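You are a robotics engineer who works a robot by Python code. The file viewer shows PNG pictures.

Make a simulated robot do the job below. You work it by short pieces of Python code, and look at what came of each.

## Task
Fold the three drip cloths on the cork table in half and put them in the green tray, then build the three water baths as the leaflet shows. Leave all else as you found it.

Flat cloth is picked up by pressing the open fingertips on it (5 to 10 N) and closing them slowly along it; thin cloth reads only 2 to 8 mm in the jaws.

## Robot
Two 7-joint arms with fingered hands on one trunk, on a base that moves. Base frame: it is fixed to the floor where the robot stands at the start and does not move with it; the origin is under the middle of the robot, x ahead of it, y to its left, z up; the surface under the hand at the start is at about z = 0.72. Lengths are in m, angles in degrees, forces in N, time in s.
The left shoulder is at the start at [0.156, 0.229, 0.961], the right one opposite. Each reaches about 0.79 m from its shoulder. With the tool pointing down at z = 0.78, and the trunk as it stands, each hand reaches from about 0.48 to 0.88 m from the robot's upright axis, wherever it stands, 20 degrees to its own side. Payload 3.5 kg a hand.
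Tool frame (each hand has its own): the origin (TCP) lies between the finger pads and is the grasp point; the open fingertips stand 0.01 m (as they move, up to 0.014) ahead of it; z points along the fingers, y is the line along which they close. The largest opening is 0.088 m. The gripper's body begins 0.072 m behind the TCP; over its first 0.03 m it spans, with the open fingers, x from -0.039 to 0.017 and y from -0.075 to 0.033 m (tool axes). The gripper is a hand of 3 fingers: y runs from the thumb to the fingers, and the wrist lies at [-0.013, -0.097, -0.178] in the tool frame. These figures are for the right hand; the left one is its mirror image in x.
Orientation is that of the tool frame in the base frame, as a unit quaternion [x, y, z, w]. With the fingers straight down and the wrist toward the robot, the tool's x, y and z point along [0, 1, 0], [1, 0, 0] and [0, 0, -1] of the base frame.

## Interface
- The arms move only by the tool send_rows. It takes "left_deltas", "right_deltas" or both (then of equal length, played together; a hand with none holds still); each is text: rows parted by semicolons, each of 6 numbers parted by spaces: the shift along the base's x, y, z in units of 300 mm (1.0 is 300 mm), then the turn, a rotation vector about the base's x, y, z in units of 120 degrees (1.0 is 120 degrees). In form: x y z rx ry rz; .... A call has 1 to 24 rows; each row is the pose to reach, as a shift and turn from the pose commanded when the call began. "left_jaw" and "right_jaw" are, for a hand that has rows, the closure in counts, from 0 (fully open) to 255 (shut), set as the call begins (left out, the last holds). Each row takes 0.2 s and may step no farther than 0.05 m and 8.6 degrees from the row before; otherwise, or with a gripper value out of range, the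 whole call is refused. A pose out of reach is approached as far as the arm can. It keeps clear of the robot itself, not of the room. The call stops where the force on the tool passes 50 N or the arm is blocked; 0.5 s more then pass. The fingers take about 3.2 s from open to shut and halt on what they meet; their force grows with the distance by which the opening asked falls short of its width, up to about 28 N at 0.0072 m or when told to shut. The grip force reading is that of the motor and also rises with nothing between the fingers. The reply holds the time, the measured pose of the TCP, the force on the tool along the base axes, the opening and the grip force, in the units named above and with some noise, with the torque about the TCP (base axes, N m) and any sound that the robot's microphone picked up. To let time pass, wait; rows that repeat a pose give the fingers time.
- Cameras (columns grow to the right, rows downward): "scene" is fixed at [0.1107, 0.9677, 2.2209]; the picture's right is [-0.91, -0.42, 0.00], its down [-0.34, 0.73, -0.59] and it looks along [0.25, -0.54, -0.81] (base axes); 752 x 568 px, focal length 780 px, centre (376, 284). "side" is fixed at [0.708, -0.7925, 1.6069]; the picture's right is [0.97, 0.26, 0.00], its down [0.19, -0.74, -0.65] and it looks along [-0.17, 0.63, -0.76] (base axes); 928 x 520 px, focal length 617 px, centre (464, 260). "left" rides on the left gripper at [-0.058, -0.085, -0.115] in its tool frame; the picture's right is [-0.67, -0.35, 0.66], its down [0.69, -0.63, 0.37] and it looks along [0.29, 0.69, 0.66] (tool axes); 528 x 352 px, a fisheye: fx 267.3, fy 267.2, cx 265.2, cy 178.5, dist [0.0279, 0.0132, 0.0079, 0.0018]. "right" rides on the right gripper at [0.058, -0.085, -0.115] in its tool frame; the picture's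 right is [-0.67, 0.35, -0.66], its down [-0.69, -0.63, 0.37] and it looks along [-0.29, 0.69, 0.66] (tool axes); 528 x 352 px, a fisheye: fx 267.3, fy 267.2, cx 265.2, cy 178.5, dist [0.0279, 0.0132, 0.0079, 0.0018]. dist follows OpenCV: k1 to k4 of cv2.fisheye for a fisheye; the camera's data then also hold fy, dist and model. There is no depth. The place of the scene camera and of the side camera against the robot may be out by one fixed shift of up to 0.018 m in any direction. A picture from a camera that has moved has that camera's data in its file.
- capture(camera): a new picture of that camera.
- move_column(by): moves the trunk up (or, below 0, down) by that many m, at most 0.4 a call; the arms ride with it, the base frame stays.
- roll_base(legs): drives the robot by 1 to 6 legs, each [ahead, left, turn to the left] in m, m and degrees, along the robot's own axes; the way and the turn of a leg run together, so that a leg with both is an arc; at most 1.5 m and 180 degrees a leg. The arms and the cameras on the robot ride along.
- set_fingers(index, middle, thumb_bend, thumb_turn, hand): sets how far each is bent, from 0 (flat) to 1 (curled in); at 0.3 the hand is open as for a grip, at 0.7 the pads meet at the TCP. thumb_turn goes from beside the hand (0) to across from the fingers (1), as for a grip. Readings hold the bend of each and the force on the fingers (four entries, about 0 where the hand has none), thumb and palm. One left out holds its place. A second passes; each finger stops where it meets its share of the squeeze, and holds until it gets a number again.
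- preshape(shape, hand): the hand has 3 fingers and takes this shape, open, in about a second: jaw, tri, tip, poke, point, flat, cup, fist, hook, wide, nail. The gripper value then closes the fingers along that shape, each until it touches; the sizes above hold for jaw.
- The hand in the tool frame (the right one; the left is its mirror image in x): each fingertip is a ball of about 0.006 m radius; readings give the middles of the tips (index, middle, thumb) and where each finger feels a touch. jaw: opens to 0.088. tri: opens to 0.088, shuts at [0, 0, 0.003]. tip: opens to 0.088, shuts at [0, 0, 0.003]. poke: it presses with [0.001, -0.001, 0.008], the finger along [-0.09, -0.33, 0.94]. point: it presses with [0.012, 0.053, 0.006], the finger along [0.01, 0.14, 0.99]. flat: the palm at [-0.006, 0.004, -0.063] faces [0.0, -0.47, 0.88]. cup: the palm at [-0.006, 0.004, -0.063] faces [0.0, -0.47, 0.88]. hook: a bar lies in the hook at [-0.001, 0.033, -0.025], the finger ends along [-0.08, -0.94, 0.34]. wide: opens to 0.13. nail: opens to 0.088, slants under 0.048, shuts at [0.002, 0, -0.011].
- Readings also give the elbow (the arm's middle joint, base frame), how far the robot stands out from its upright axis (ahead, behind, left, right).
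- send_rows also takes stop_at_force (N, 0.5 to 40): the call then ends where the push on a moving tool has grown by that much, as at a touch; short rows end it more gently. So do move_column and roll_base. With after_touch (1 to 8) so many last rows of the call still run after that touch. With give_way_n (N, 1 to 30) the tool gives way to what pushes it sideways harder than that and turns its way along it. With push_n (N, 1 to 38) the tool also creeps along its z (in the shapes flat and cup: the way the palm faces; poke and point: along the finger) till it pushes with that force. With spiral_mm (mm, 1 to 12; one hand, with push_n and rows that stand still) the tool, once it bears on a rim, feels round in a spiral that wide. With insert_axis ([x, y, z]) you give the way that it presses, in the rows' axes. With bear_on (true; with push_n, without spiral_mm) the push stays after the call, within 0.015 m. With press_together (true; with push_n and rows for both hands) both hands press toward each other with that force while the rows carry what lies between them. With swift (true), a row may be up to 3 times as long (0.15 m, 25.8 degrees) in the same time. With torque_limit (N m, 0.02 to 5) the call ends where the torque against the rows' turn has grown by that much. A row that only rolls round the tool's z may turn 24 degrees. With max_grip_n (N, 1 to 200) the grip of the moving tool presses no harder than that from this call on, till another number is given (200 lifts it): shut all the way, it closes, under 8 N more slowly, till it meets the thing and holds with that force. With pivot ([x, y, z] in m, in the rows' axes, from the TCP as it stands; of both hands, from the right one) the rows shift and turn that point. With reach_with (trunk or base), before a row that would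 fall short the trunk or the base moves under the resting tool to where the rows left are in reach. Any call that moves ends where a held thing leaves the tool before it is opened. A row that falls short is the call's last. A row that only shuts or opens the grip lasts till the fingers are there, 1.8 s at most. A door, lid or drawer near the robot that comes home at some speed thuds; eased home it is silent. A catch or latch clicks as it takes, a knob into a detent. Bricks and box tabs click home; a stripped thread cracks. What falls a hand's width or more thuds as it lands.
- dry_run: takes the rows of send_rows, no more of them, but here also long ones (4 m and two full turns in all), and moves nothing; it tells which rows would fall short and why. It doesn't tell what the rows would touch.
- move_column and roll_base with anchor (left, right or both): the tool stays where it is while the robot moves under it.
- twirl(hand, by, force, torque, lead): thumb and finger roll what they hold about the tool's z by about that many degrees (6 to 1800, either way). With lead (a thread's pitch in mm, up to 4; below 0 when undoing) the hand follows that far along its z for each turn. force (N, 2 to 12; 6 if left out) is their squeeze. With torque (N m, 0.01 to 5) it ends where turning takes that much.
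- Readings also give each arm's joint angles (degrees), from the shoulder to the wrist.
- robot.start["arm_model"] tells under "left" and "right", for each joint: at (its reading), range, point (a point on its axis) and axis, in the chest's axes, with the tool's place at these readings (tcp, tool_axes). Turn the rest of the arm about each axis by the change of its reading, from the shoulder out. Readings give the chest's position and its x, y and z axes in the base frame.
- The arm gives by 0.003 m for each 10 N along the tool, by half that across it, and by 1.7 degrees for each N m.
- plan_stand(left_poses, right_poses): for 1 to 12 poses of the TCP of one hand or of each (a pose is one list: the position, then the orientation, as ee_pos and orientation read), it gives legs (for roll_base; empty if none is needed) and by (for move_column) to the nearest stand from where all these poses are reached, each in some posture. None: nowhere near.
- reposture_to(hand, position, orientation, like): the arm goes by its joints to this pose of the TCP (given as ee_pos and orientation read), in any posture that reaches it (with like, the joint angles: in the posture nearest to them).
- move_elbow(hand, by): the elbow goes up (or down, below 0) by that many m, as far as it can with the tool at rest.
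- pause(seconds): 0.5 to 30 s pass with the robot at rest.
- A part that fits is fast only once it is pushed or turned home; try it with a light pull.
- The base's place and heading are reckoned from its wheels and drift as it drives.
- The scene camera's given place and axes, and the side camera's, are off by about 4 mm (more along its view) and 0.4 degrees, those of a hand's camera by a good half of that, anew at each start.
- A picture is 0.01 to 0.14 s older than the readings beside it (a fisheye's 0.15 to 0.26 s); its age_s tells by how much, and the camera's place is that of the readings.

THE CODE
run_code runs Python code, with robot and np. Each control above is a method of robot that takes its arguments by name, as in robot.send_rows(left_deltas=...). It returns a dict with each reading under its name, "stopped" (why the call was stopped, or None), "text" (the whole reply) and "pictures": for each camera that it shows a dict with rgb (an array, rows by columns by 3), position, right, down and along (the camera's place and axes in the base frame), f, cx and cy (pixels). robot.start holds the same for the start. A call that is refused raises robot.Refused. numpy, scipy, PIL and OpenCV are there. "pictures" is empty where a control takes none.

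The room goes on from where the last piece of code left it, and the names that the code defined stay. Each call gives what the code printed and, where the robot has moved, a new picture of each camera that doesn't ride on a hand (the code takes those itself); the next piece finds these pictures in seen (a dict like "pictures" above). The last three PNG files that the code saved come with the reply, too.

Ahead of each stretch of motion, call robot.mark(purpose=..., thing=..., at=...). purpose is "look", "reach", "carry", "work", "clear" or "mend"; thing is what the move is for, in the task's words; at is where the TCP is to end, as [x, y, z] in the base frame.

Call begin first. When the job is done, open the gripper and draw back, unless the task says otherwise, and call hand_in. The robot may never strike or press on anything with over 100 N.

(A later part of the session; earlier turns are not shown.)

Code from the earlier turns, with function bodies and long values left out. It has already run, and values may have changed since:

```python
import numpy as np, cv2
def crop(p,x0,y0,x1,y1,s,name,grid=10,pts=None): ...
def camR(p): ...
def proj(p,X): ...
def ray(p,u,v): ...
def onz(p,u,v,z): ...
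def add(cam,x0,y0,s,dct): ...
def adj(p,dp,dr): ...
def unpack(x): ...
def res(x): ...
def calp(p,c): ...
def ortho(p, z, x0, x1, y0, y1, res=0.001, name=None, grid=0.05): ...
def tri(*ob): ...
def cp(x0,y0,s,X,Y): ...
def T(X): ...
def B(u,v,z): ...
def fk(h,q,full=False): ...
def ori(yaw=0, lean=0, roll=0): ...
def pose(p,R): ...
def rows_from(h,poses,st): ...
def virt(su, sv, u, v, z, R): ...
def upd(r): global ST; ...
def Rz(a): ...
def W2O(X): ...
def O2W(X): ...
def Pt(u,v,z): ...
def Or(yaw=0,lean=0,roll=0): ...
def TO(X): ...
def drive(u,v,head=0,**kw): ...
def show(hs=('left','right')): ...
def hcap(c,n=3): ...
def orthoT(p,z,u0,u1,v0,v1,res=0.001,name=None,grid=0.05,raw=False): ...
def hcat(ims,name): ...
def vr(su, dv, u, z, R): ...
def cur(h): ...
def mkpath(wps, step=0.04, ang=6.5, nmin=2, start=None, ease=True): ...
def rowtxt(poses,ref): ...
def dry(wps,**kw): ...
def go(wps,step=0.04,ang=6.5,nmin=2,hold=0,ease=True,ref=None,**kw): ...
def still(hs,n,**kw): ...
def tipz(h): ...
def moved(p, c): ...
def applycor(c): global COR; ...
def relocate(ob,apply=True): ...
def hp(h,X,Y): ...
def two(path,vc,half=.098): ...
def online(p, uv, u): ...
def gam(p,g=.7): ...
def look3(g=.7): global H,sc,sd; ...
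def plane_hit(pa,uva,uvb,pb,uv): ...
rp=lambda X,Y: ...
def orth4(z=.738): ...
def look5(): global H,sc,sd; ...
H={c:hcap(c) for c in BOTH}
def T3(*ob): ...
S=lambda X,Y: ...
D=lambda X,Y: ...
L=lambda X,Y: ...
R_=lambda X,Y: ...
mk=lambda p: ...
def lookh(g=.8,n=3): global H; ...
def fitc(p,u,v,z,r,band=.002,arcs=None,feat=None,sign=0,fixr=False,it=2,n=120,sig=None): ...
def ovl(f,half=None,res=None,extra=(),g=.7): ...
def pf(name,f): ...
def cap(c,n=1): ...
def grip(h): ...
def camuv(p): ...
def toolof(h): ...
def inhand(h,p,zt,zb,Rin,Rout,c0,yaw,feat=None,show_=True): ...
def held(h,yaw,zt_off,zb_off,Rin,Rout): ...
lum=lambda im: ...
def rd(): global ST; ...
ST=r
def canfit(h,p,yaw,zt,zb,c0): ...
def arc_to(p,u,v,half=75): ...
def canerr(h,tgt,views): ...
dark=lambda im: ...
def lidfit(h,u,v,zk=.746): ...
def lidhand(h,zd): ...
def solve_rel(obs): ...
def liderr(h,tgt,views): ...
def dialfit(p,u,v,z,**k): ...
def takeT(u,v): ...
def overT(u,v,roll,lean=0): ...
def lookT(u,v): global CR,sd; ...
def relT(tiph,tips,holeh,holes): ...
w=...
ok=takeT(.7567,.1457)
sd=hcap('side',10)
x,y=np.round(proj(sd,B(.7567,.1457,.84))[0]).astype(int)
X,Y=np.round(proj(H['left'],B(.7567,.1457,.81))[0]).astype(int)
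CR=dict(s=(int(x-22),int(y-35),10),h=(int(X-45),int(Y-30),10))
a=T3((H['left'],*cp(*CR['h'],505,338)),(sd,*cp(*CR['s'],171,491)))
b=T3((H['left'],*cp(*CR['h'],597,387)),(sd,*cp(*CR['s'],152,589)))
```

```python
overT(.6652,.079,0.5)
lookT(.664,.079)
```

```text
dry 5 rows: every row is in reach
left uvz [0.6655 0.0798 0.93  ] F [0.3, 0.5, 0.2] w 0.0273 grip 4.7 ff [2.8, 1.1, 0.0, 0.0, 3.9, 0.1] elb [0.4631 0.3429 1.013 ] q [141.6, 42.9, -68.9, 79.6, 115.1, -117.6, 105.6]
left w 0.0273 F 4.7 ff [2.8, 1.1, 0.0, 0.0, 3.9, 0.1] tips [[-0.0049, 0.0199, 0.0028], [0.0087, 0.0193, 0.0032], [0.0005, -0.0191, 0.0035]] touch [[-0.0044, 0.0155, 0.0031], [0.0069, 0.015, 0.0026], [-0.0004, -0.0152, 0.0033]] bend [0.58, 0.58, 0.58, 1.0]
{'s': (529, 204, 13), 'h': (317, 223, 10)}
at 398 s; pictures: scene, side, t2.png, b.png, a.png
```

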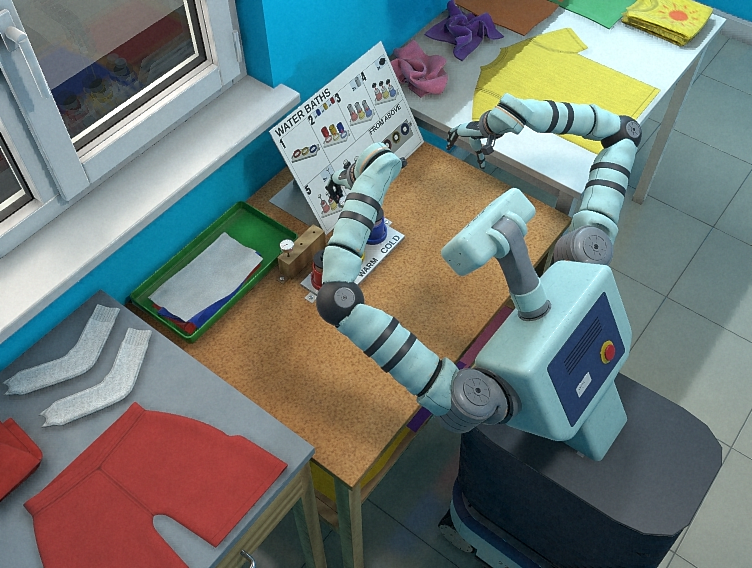

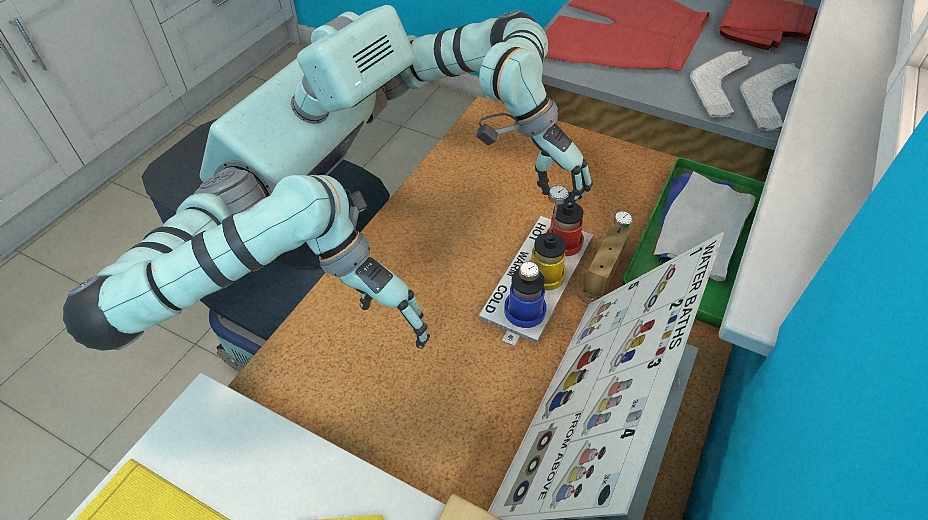

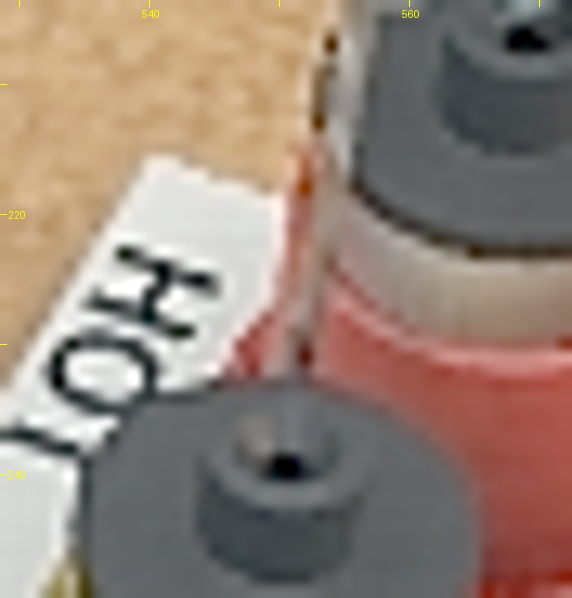

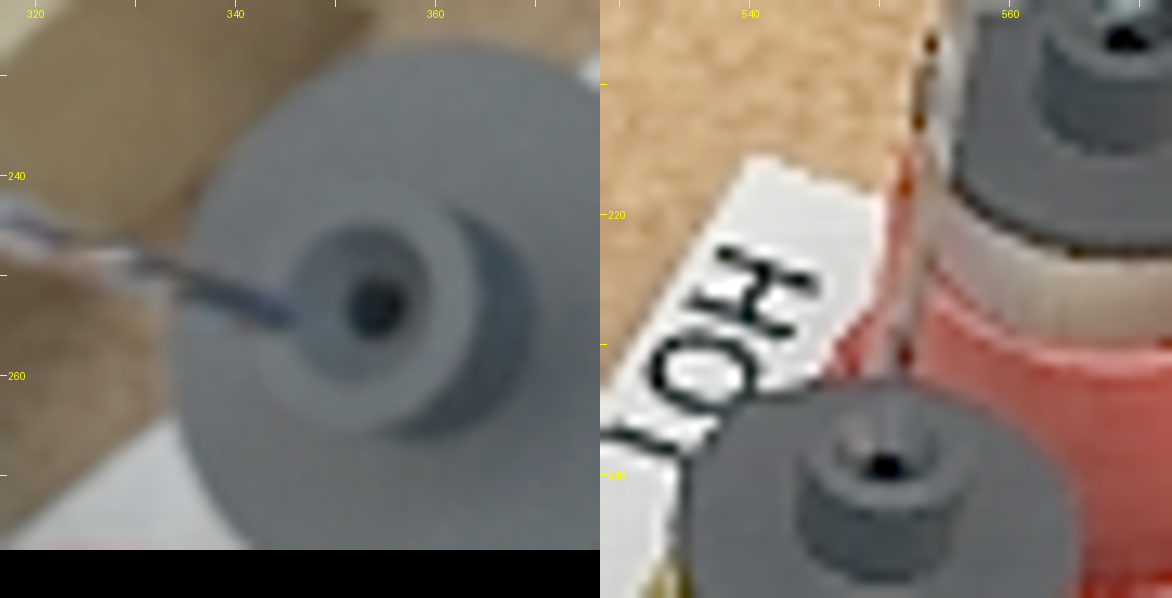

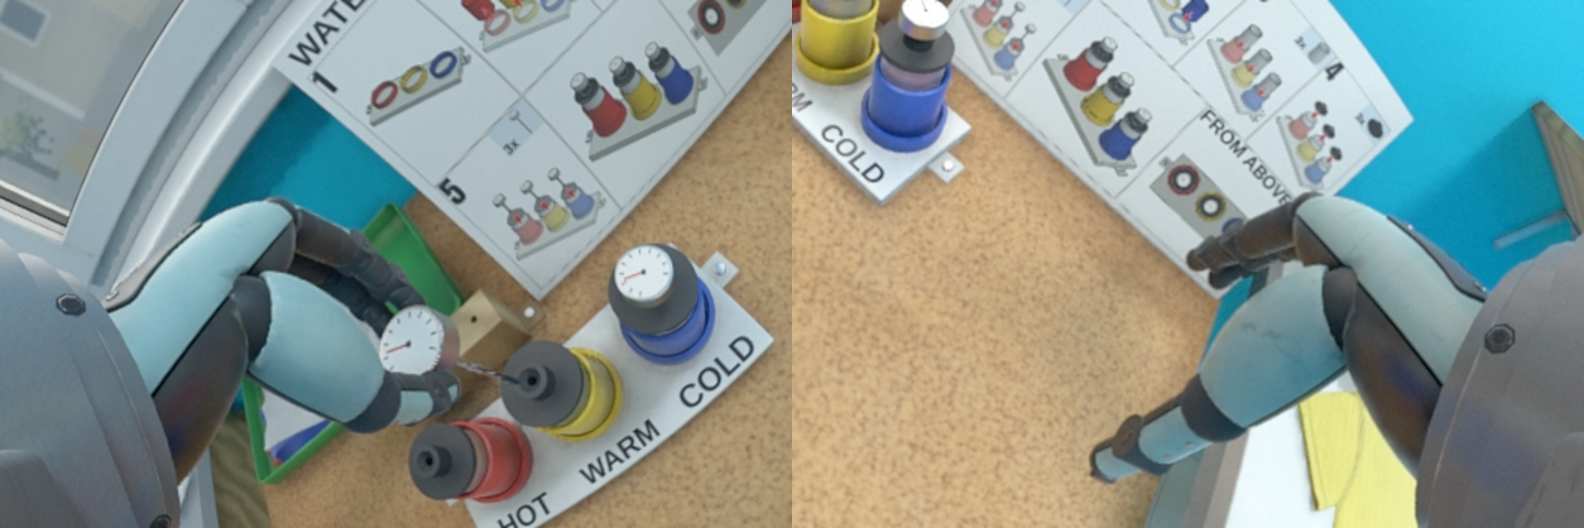

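```python
for ys in (390,400,415): e=relT((288,320),(888,ys),(360,303),(887,444))
```

```text
[0.6635 0.0816 0.8343] [np.float64(1.5), np.float64(1.5)]
[0.6644 0.0786 0.8264] [np.float64(0.3), np.float64(0.3)]
tip-hole [-0.0009  0.003   0.0079] tip-tcp [-0.002   0.0018 -0.0957]
[0.6639 0.0819 0.8326] [np.float64(1.8), np.float64(1.8)]
[0.6644 0.0786 0.8264] [np.float64(0.3), np.float64(0.3)]
tip-hole [-0.0005  0.0033  0.0062] tip-tcp [-0.0016  0.0021 -0.0974]
[0.6645 0.0822 0.8301] [np.float64(2.3), np.float64(2.3)]
[0.6644 0.0786 0.8264] [np.float64(0.3), np.float64(0.3)]
tip-hole [1.0e-04 3.6e-03 3.7e-03] tip-tcp [-0.001   0.0024 -0.0999]
at 398 s; pictures: none, as the robot has not moved
```

```python
r=go({'left':[(Pt(.666,.0785,.924),Or(0,0,-.5)),(Pt(.6658,.0785,.895),Or(0,0,-.5))]},step=.005,stop_at_force=5)
print(r.get('stopped')); show(['left']); grip('left')
ff=ST['left_finger forces']; tc=ST.get('left_touch') or []
ok=not r.get('stopped') and .025<ST['left_width']<.031 and ff[4]>2.5 and all(x is not None and .0015<x[2]<.0065 for x in tc)
print(ok)
lookT(.664,.079)
```

```text
None
left uvz [0.6654 0.0778 0.8962] F [-0.6, 0.6, 0.9] w 0.0273 grip 5.0 ff [2.8, 1.1, 0.0, 0.0, 3.9, 0.0] elb [0.4695 0.3522 0.996 ] q [137.9, 44.0, -69.6, 84.7, 111.3, -114.1, 108.2]
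left w 0.0273 F 5.0 ff [2.8, 1.1, 0.0, 0.0, 3.9, 0.0] tips [[-0.0049, 0.0199, 0.0028], [0.0087, 0.0193, 0.0032], [0.0005, -0.0191, 0.0035]] touch [[-0.0038, 0.0159, 0.003], [0.0074, 0.0149, 0.0028], [0.0007, -0.0145, 0.0025]] bend [0.58, 0.58, 0.58, 1.0]
True
{'s': (529, 204, 13), 'h': (296, 220, 10)}
at 404 s; pictures: scene, side, t2.png, b.png, a.png
```

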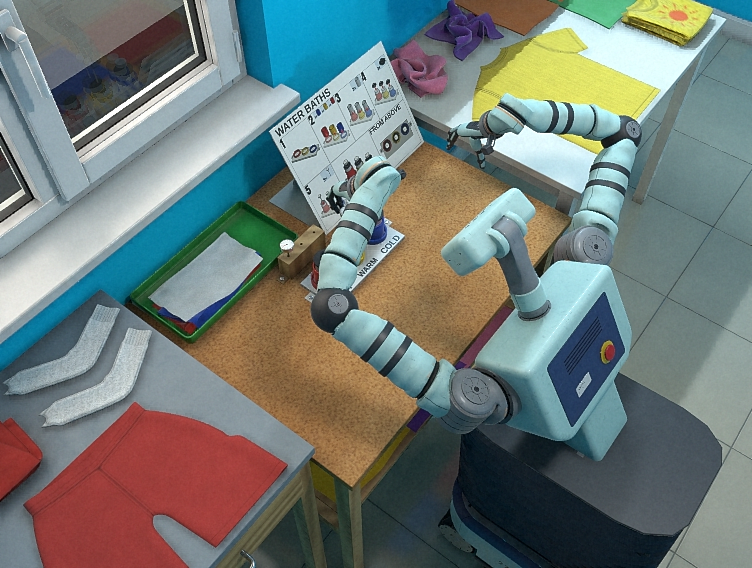

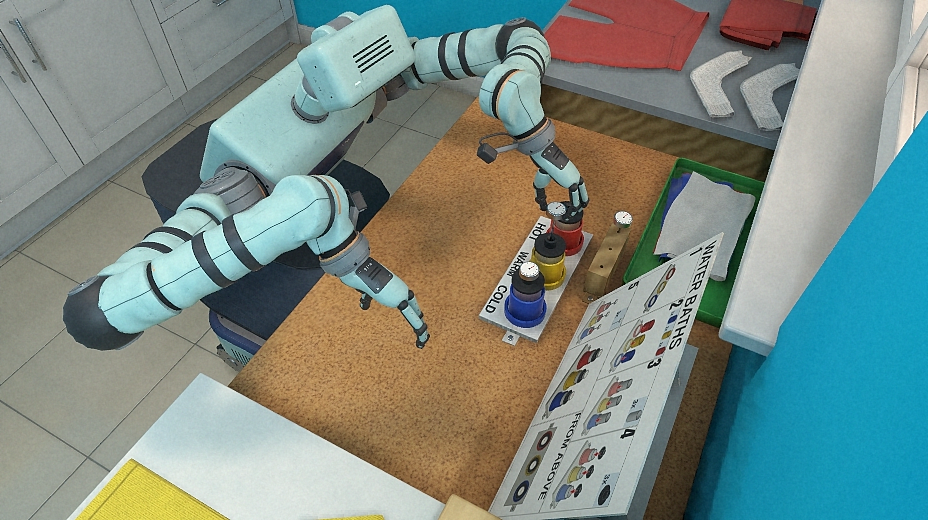

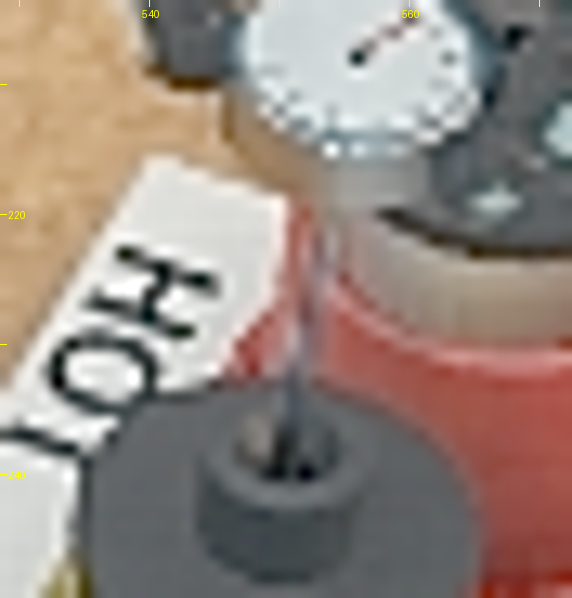

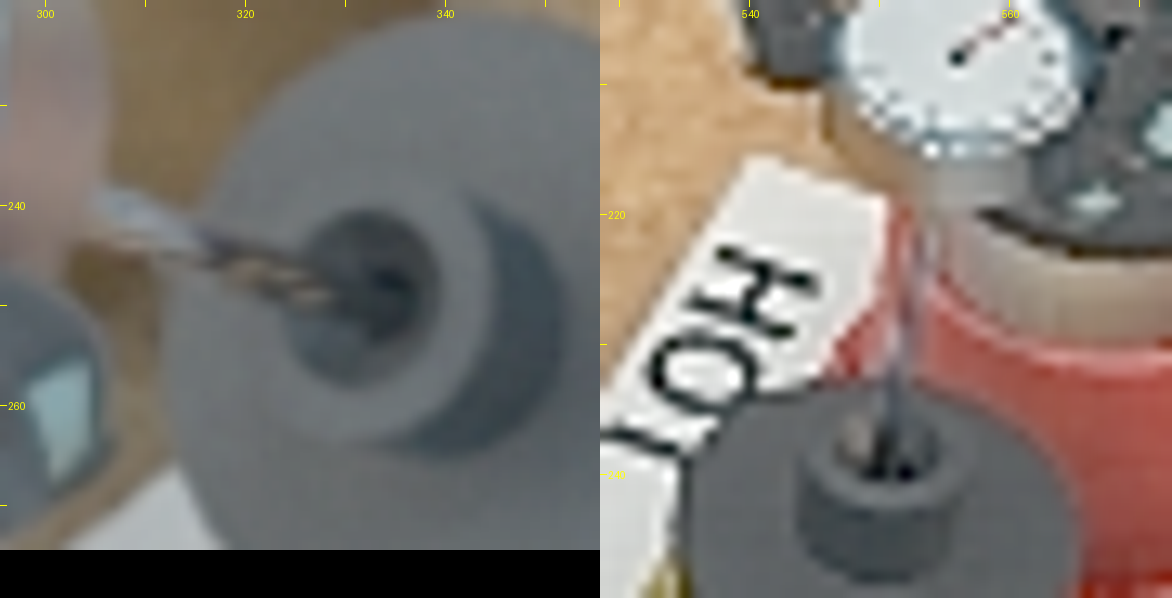

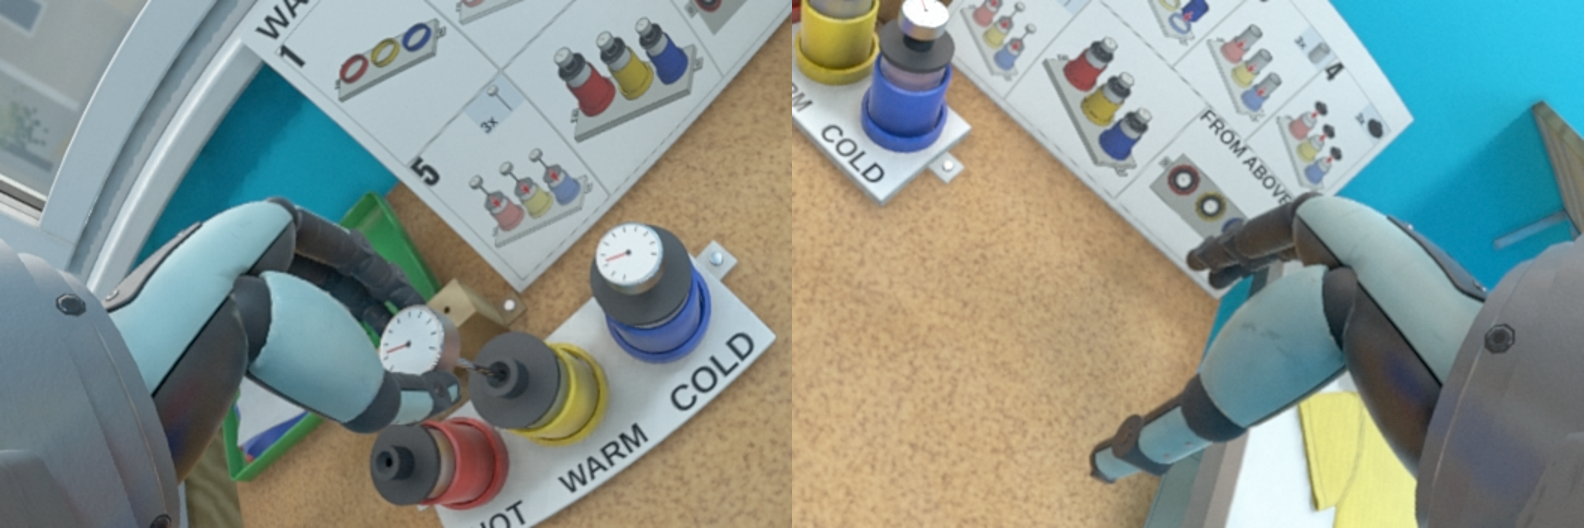

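```python
r=go({'left':[(Pt(.665,.0783,.835),Or(0,0,-.5))]},step=.005,stop_at_force=5)
print(r.get('stopped')); show(['left']); grip('left')
lookT(.664,.079)
```

```text
None
left uvz [0.665  0.0784 0.8357] F [-0.2, 0.3, 3.2] w 0.0273 grip 5.1 ff [3.4, 1.3, 0.0, 0.0, 4.5, 0.0] elb [0.4777 0.3629 0.964 ] q [131.5, 44.9, -71.1, 91.1, 104.4, -109.2, 110.4]
left w 0.0273 F 5.1 ff [3.4, 1.3, 0.0, 0.0, 4.5, 0.0] tips [[-0.0049, 0.0199, 0.0028], [0.0087, 0.0193, 0.0032], [0.0005, -0.0191, 0.0035]] touch [[-0.0039, 0.0155, 0.0024], [0.0069, 0.0155, 0.0026], [0.0001, -0.0153, 0.0028]] bend [0.58, 0.58, 0.58, 1.0]
{'s': (529, 204, 13), 'h': (250, 202, 10)}
at 412 s; pictures: scene, side, t2.png, b.png, a.png
```

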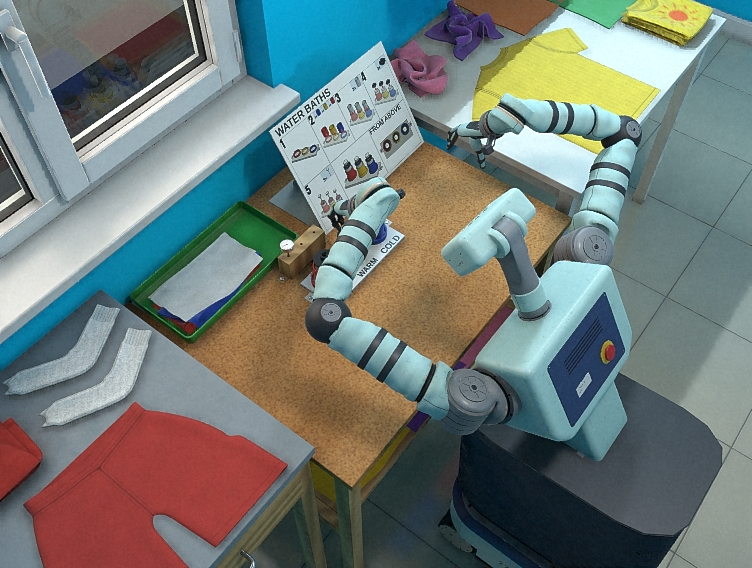

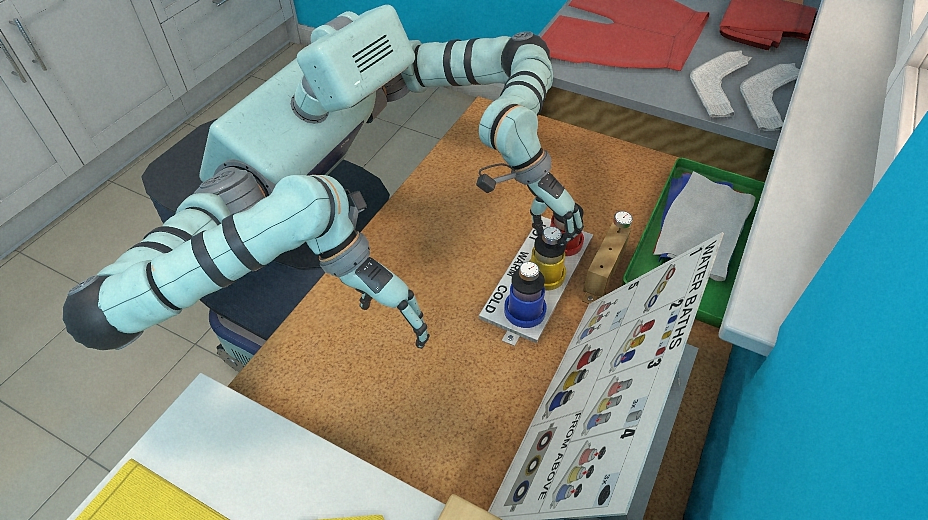

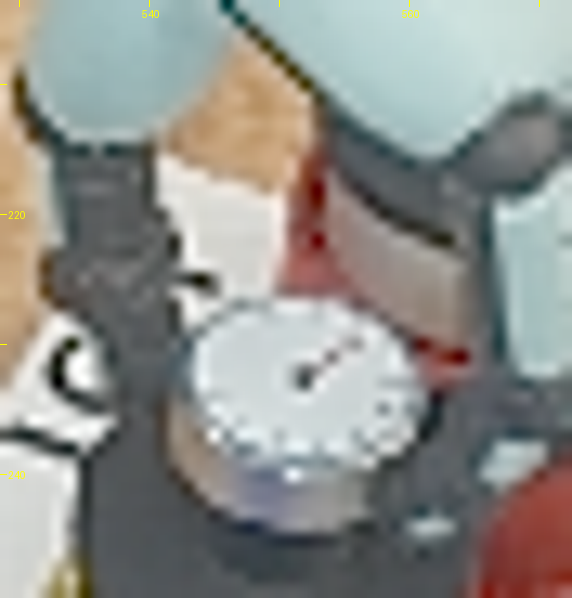

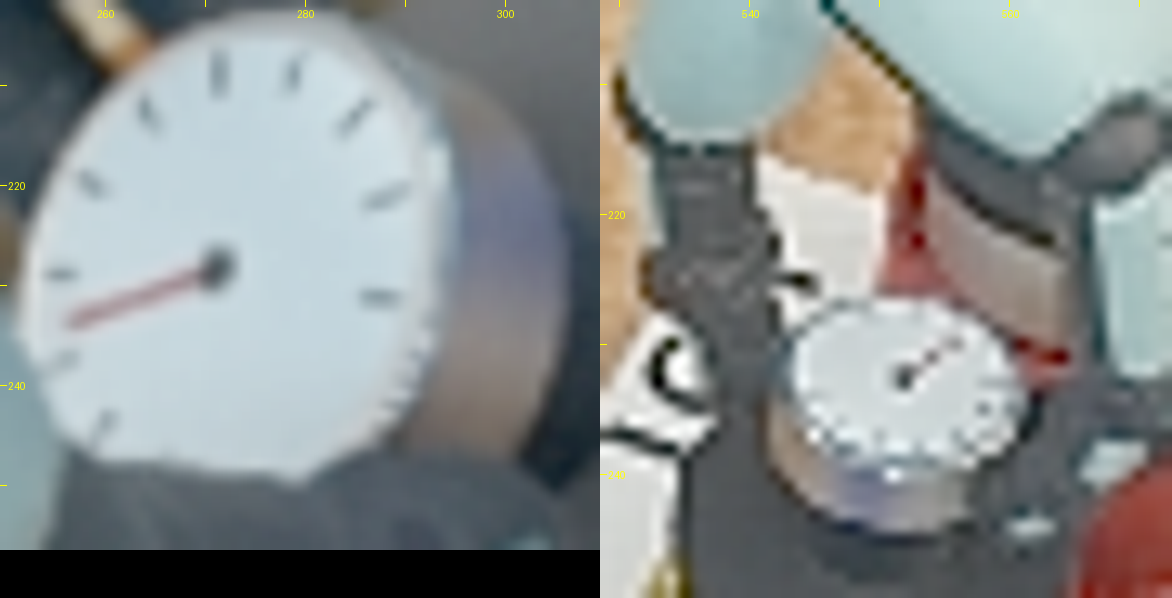

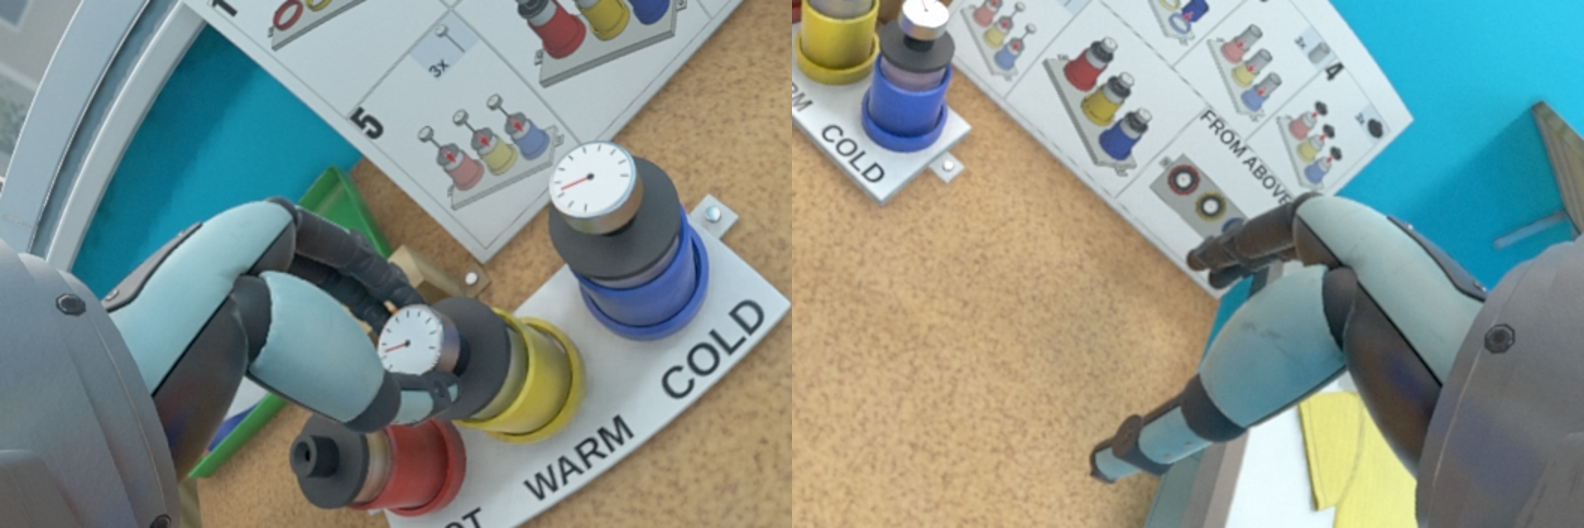

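```python
robot.mark(purpose='clear',thing='thermometer',at=[float(x) for x in Pt(.665,.0783,.862)])
r=still(['left'],3,left_jaw=115); show(['left'])
robot.mark(purpose='reach',thing='thermometer',at=[float(x) for x in Pt(.7565,.1905,.8162)])
w={'left':[(Pt(.665,.0785,.86),Or(0,0,-.3)),(Pt(.67,.092,.874),Or(0,0)),(Pt(.705,.15,.876),Or(0,0)),(Pt(.7445,.1895,.86),Or(0,0))]}
if ST['left_width']>.04 and dry(w):
    go(w,step=.025); show(['left'])
    lookh(.8,n=5)
    d=dialfit(H['left'],.7564,.1915,.8185); print({k:d[k] for k in ('u','v','r','inl')})
```

```text
left uvz [0.6651 0.0784 0.8344] F [0.0, -0.8, 0.5] w 0.0473 grip 0.0 ff [0.0, 0.1, 0.0, 0.1, 0.1, 0.0] elb [0.4787 0.3631 0.964 ] q [131.4, 44.9, -71.1, 91.2, 104.4, -109.2, 110.5]
dry 6 rows: every row is in reach
left uvz [0.7443 0.1905 0.8599] F [-1.0, -0.1, -0.8] w 0.0476 grip 0.1 ff [0.1, 0.1, 0.1, 0.0, 0.0, 0.0] elb [0.4679 0.415  0.95  ] q [126.1, 54.0, -64.1, 78.9, 101.0, -103.4, 85.1]
{'u': np.float64(0.7566219835009893), 'v': np.float64(0.19155647642083398), 'r': np.float64(0.015535714534941248), 'inl': 68}
at 417 s; pictures: scene, side, a.png
```

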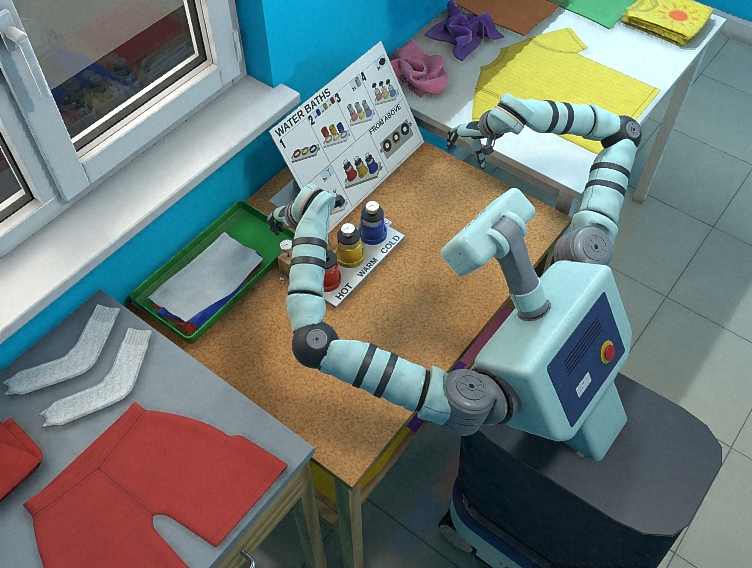

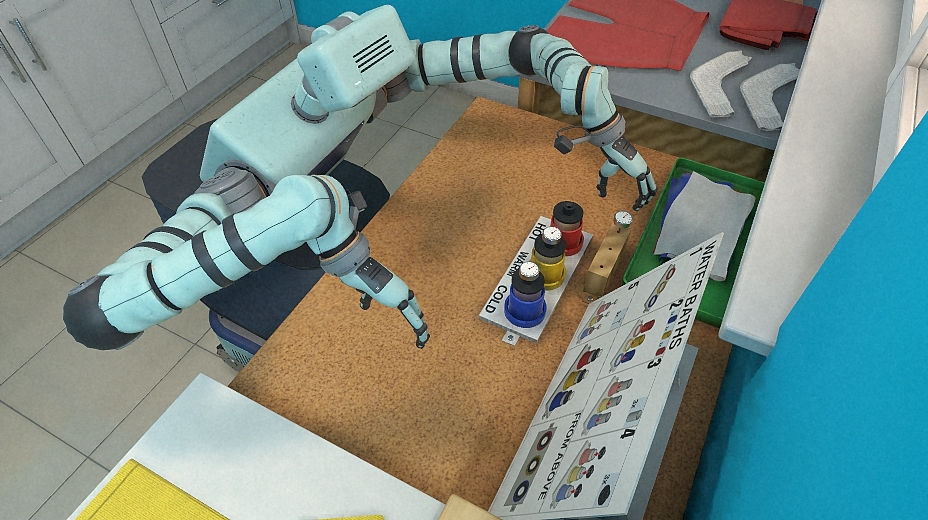

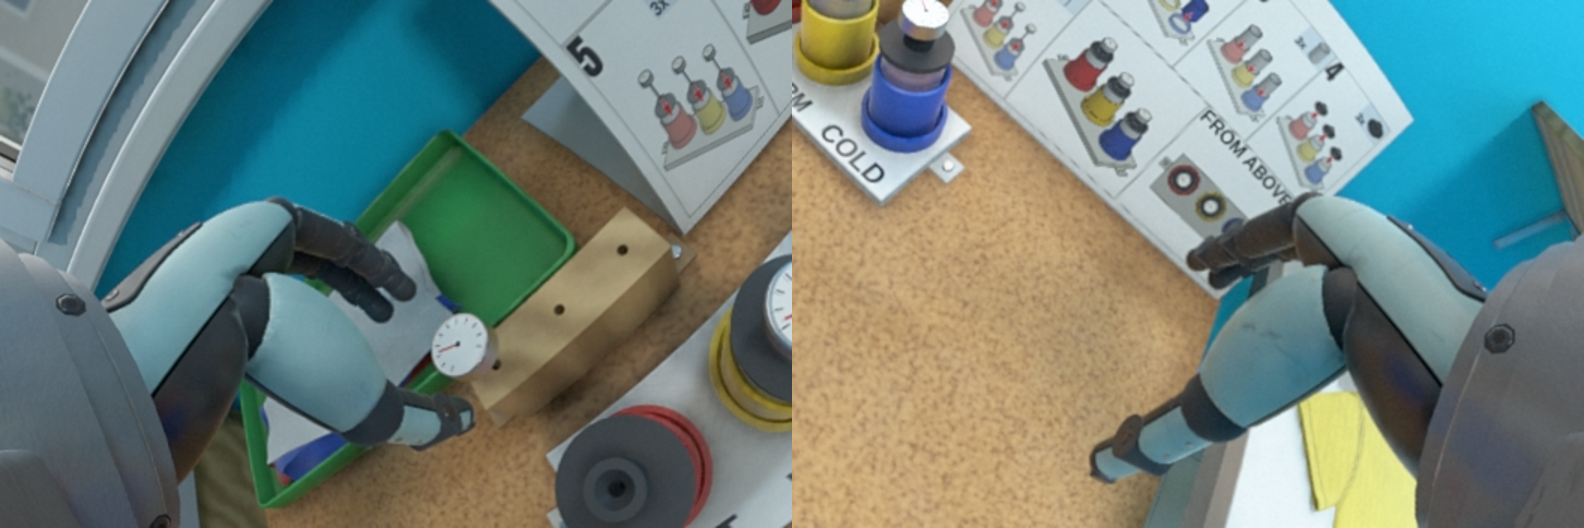

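```python
ok=takeT(.7566,.1918); print(ok)
if ok:
    robot.mark(purpose='carry',thing='thermometer',at=[float(x) for x in Pt(.6635,.1675,.835)])
    r=go({'left':[(Pt(.7566,.1908,.895),Or(0,0))]},step=.014); show(['left']); grip('left')
    ff=ST['left_finger forces']; tc=ST.get('left_touch') or []
    if .025<ST['left_width']<.031 and ff[4]>2.5 and all(x is not None and .0015<x[2]<.0065 for x in tc):
        overT(.6643,.1675,-0.5)
lookT(.6627,.168)
```

```text
left uvz [0.7564 0.1901 0.8167] F [0.7, -0.7, -0.6] w 0.0476 grip 0.1 ff [0.1, 0.0, 0.0, 0.0, 0.0, 0.0] elb [0.4728 0.4159 0.927 ] q [121.3, 53.1, -64.5, 79.1, 95.3, -98.2, 83.7]
left uvz [0.7571 0.1902 0.8161] F [0.8, -0.6, -1.1] w 0.0262 grip 5.2 ff [3.5, 0.6, 0.1, 0.1, 3.8, 0.0] elb [0.473  0.4149 0.926 ] q [121.3, 53.0, -64.5, 78.9, 95.2, -98.1, 83.6]
left w 0.0262 F 5.2 ff [3.5, 0.6, 0.1, 0.1, 3.8, 0.0] tips [[-0.0047, 0.0196, 0.0036], [0.0086, 0.0194, 0.002], [0.0004, -0.0207, 0.0021]] touch [[-0.004, 0.0168, 0.0039], [0.0073, 0.0147, 0.0029], [0.0012, -0.0151, 0.0029]] bend [0.57, 0.58, 0.58, 1.0]
True
left uvz [0.7563 0.1905 0.895 ] F [0.6, -0.3, -0.5] w 0.0262 grip 5.6 ff [3.3, 0.6, 0.0, 0.0, 3.7, 0.0] elb [0.4708 0.3942 0.966 ] q [130.1, 50.6, -63.1, 70.2, 102.8, -106.9, 81.4]
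left w 0.0262 F 5.6 ff [3.3, 0.6, 0.0, 0.0, 3.7, 0.0] tips [[-0.0047, 0.0196, 0.0036], [0.0086, 0.0194, 0.002], [0.0004, -0.0207, 0.0021]] touch [[-0.0037, 0.0167, 0.0038], [0.0069, 0.0141, 0.0022], [0.0014, -0.0149, 0.0035]] bend [0.57, 0.58, 0.58, 1.0]
dry 5 rows: every row is in reach
left uvz [0.6646 0.1675 0.9304] F [-1.0, -0.7, 0.3] w 0.0262 grip 4.7 ff [3.3, 0.5, 0.1, 0.0, 3.8, 0.0] elb [0.4472 0.4223 1.001 ] q [137.0, 57.8, -65.5, 90.5, 116.7, -116.5, 101.4]
left w 0.0262 F 4.7 ff [3.3, 0.5, 0.1, 0.0, 3.8, 0.0] tips [[-0.0047, 0.0196, 0.0036], [0.0086, 0.0194, 0.002], [0.0004, -0.0207, 0.0021]] touch [[-0.0043, 0.0169, 0.0049], [0.0078, 0.0149, 0.0034], [0.0011, -0.0143, 0.0037]] bend [0.57, 0.58, 0.58, 1.0]
{'s': (547, 171, 13), 'h': (315, 226, 10)}
at 428 s; pictures: scene, side, t2.png, b.png, a.png
```

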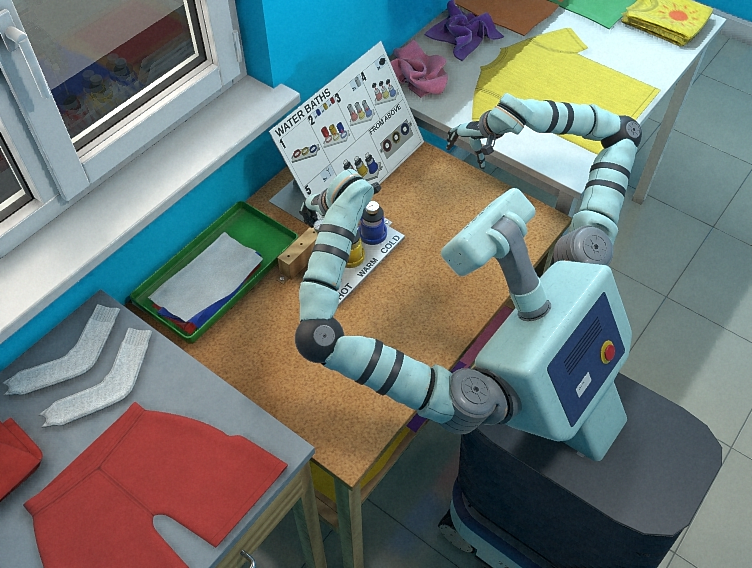

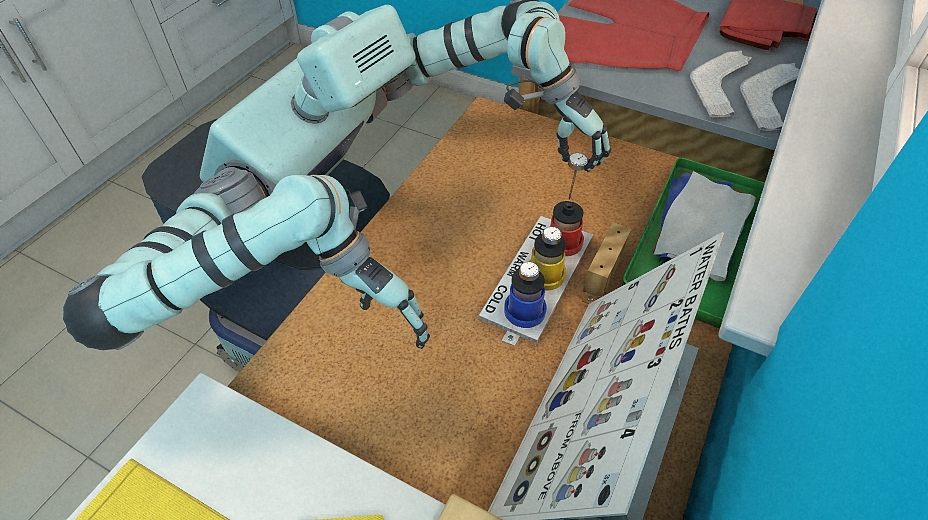

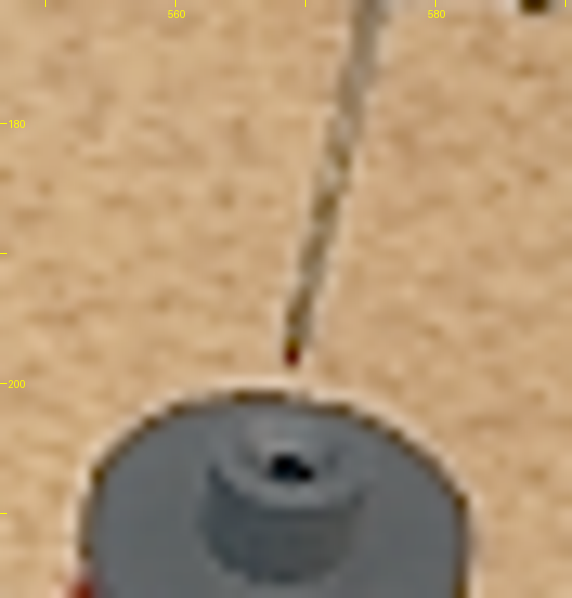

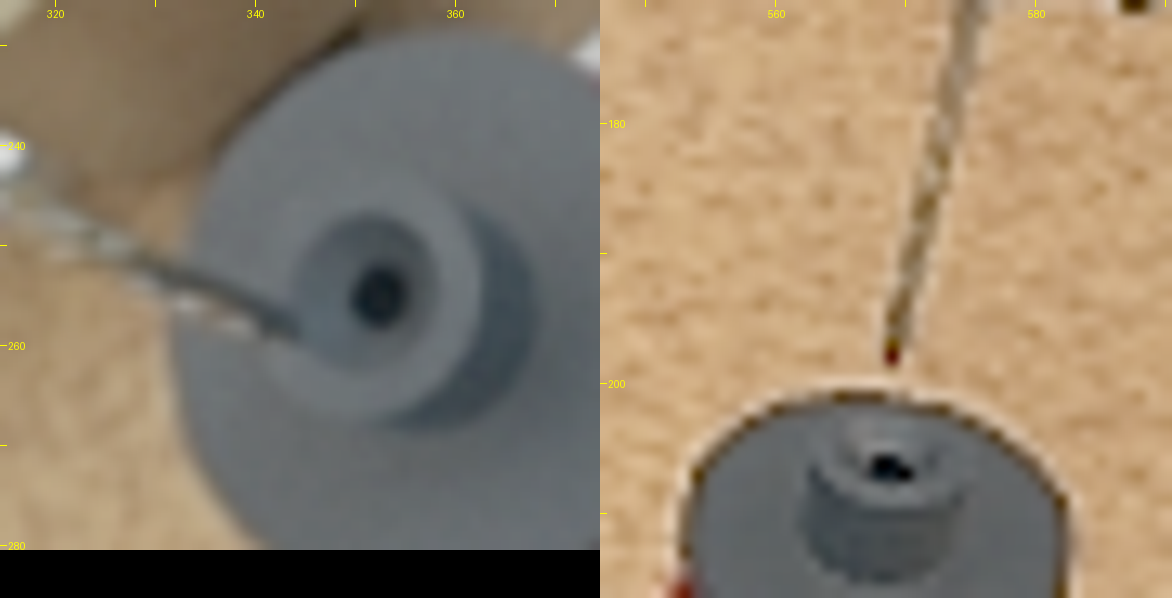

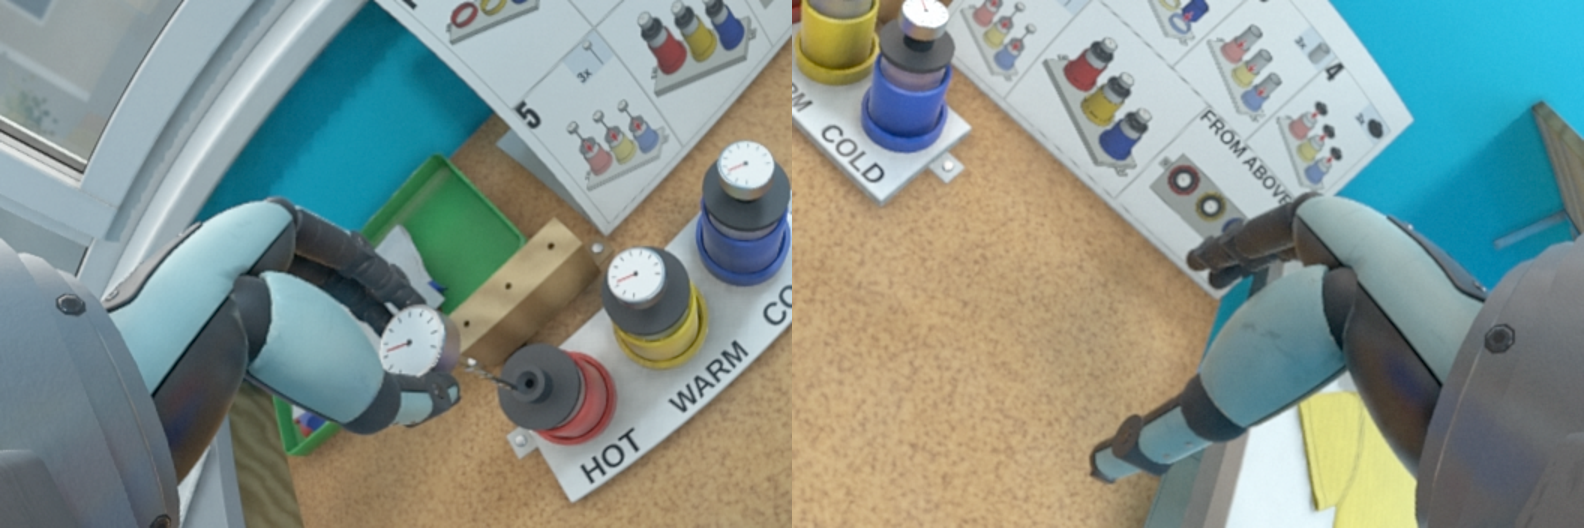

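```python
e=relT((292,330),(892,358),(366,291),(887,447))
```

```text
[0.6601 0.1706 0.8388] [np.float64(0.3), np.float64(0.3)]
[0.6629 0.1662 0.827 ] [np.float64(0.5), np.float64(0.5)]
tip-hole [-0.0028  0.0044  0.0118] tip-tcp [-0.0045  0.0031 -0.0916]
at 428 s; pictures: none, as the robot has not moved
```

```python
def tipoff(o):
    M=o.as_matrix() if hasattr(o,'as_matrix') else np.array(o)
    p=Pt(.66,.16,.9); return TO(p+M[:,2]*.093)-TO(p)
print(tipoff(Or(0,0,-.5)),tipoff(Or(0,2,-.5)),tipoff(Or(0,0,-2.3)))
ln=1.7 if tipoff(Or(0,2,-.5))[0]>tipoff(Or(0,0,-.5))[0] else -1.7
print(ln, tipoff(Or(0,ln,-2.3))-tipoff(Or(0,0,-.5)))
r=go({'left':[(Pt(.6645,.1662,.925),Or(0,ln,-2.3)),(Pt(.6643,.1665,.895),Or(0,ln,-2.3))]},step=.005,ang=1.2,stop_at_force=5)
print(r.get('stopped')); show(['left']); grip('left')
lookT(.6627,.168)
```

```text
[ 0.     -0.0008 -0.093 ] [ 0.0032 -0.0008 -0.0929] [ 0.     -0.0037 -0.0929]
1.7 [ 2.8e-03 -2.9e-03  1.0e-04]
None
left uvz [0.6639 0.1661 0.8947] F [-1.0, 0.4, 0.7] w 0.0262 grip 4.4 ff [3.3, 0.6, 0.0, 0.0, 3.8, 0.1] elb [0.4495 0.437  0.98  ] q [131.8, 60.0, -64.9, 97.7, 110.2, -111.1, 103.8]
left w 0.0262 F 4.4 ff [3.3, 0.6, 0.0, 0.0, 3.8, 0.1] tips [[-0.0047, 0.0196, 0.0036], [0.0086, 0.0194, 0.002], [0.0004, -0.0207, 0.0021]] touch [[-0.004, 0.0159, 0.0035], [0.0068, 0.0136, 0.0028], [0.0004, -0.015, 0.0026]] bend [0.57, 0.58, 0.58, 1.0]
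{'s': (547, 171, 13), 'h': (294, 224, 10)}
at 435 s; pictures: scene, side, t2.png, b.png, a.png
```

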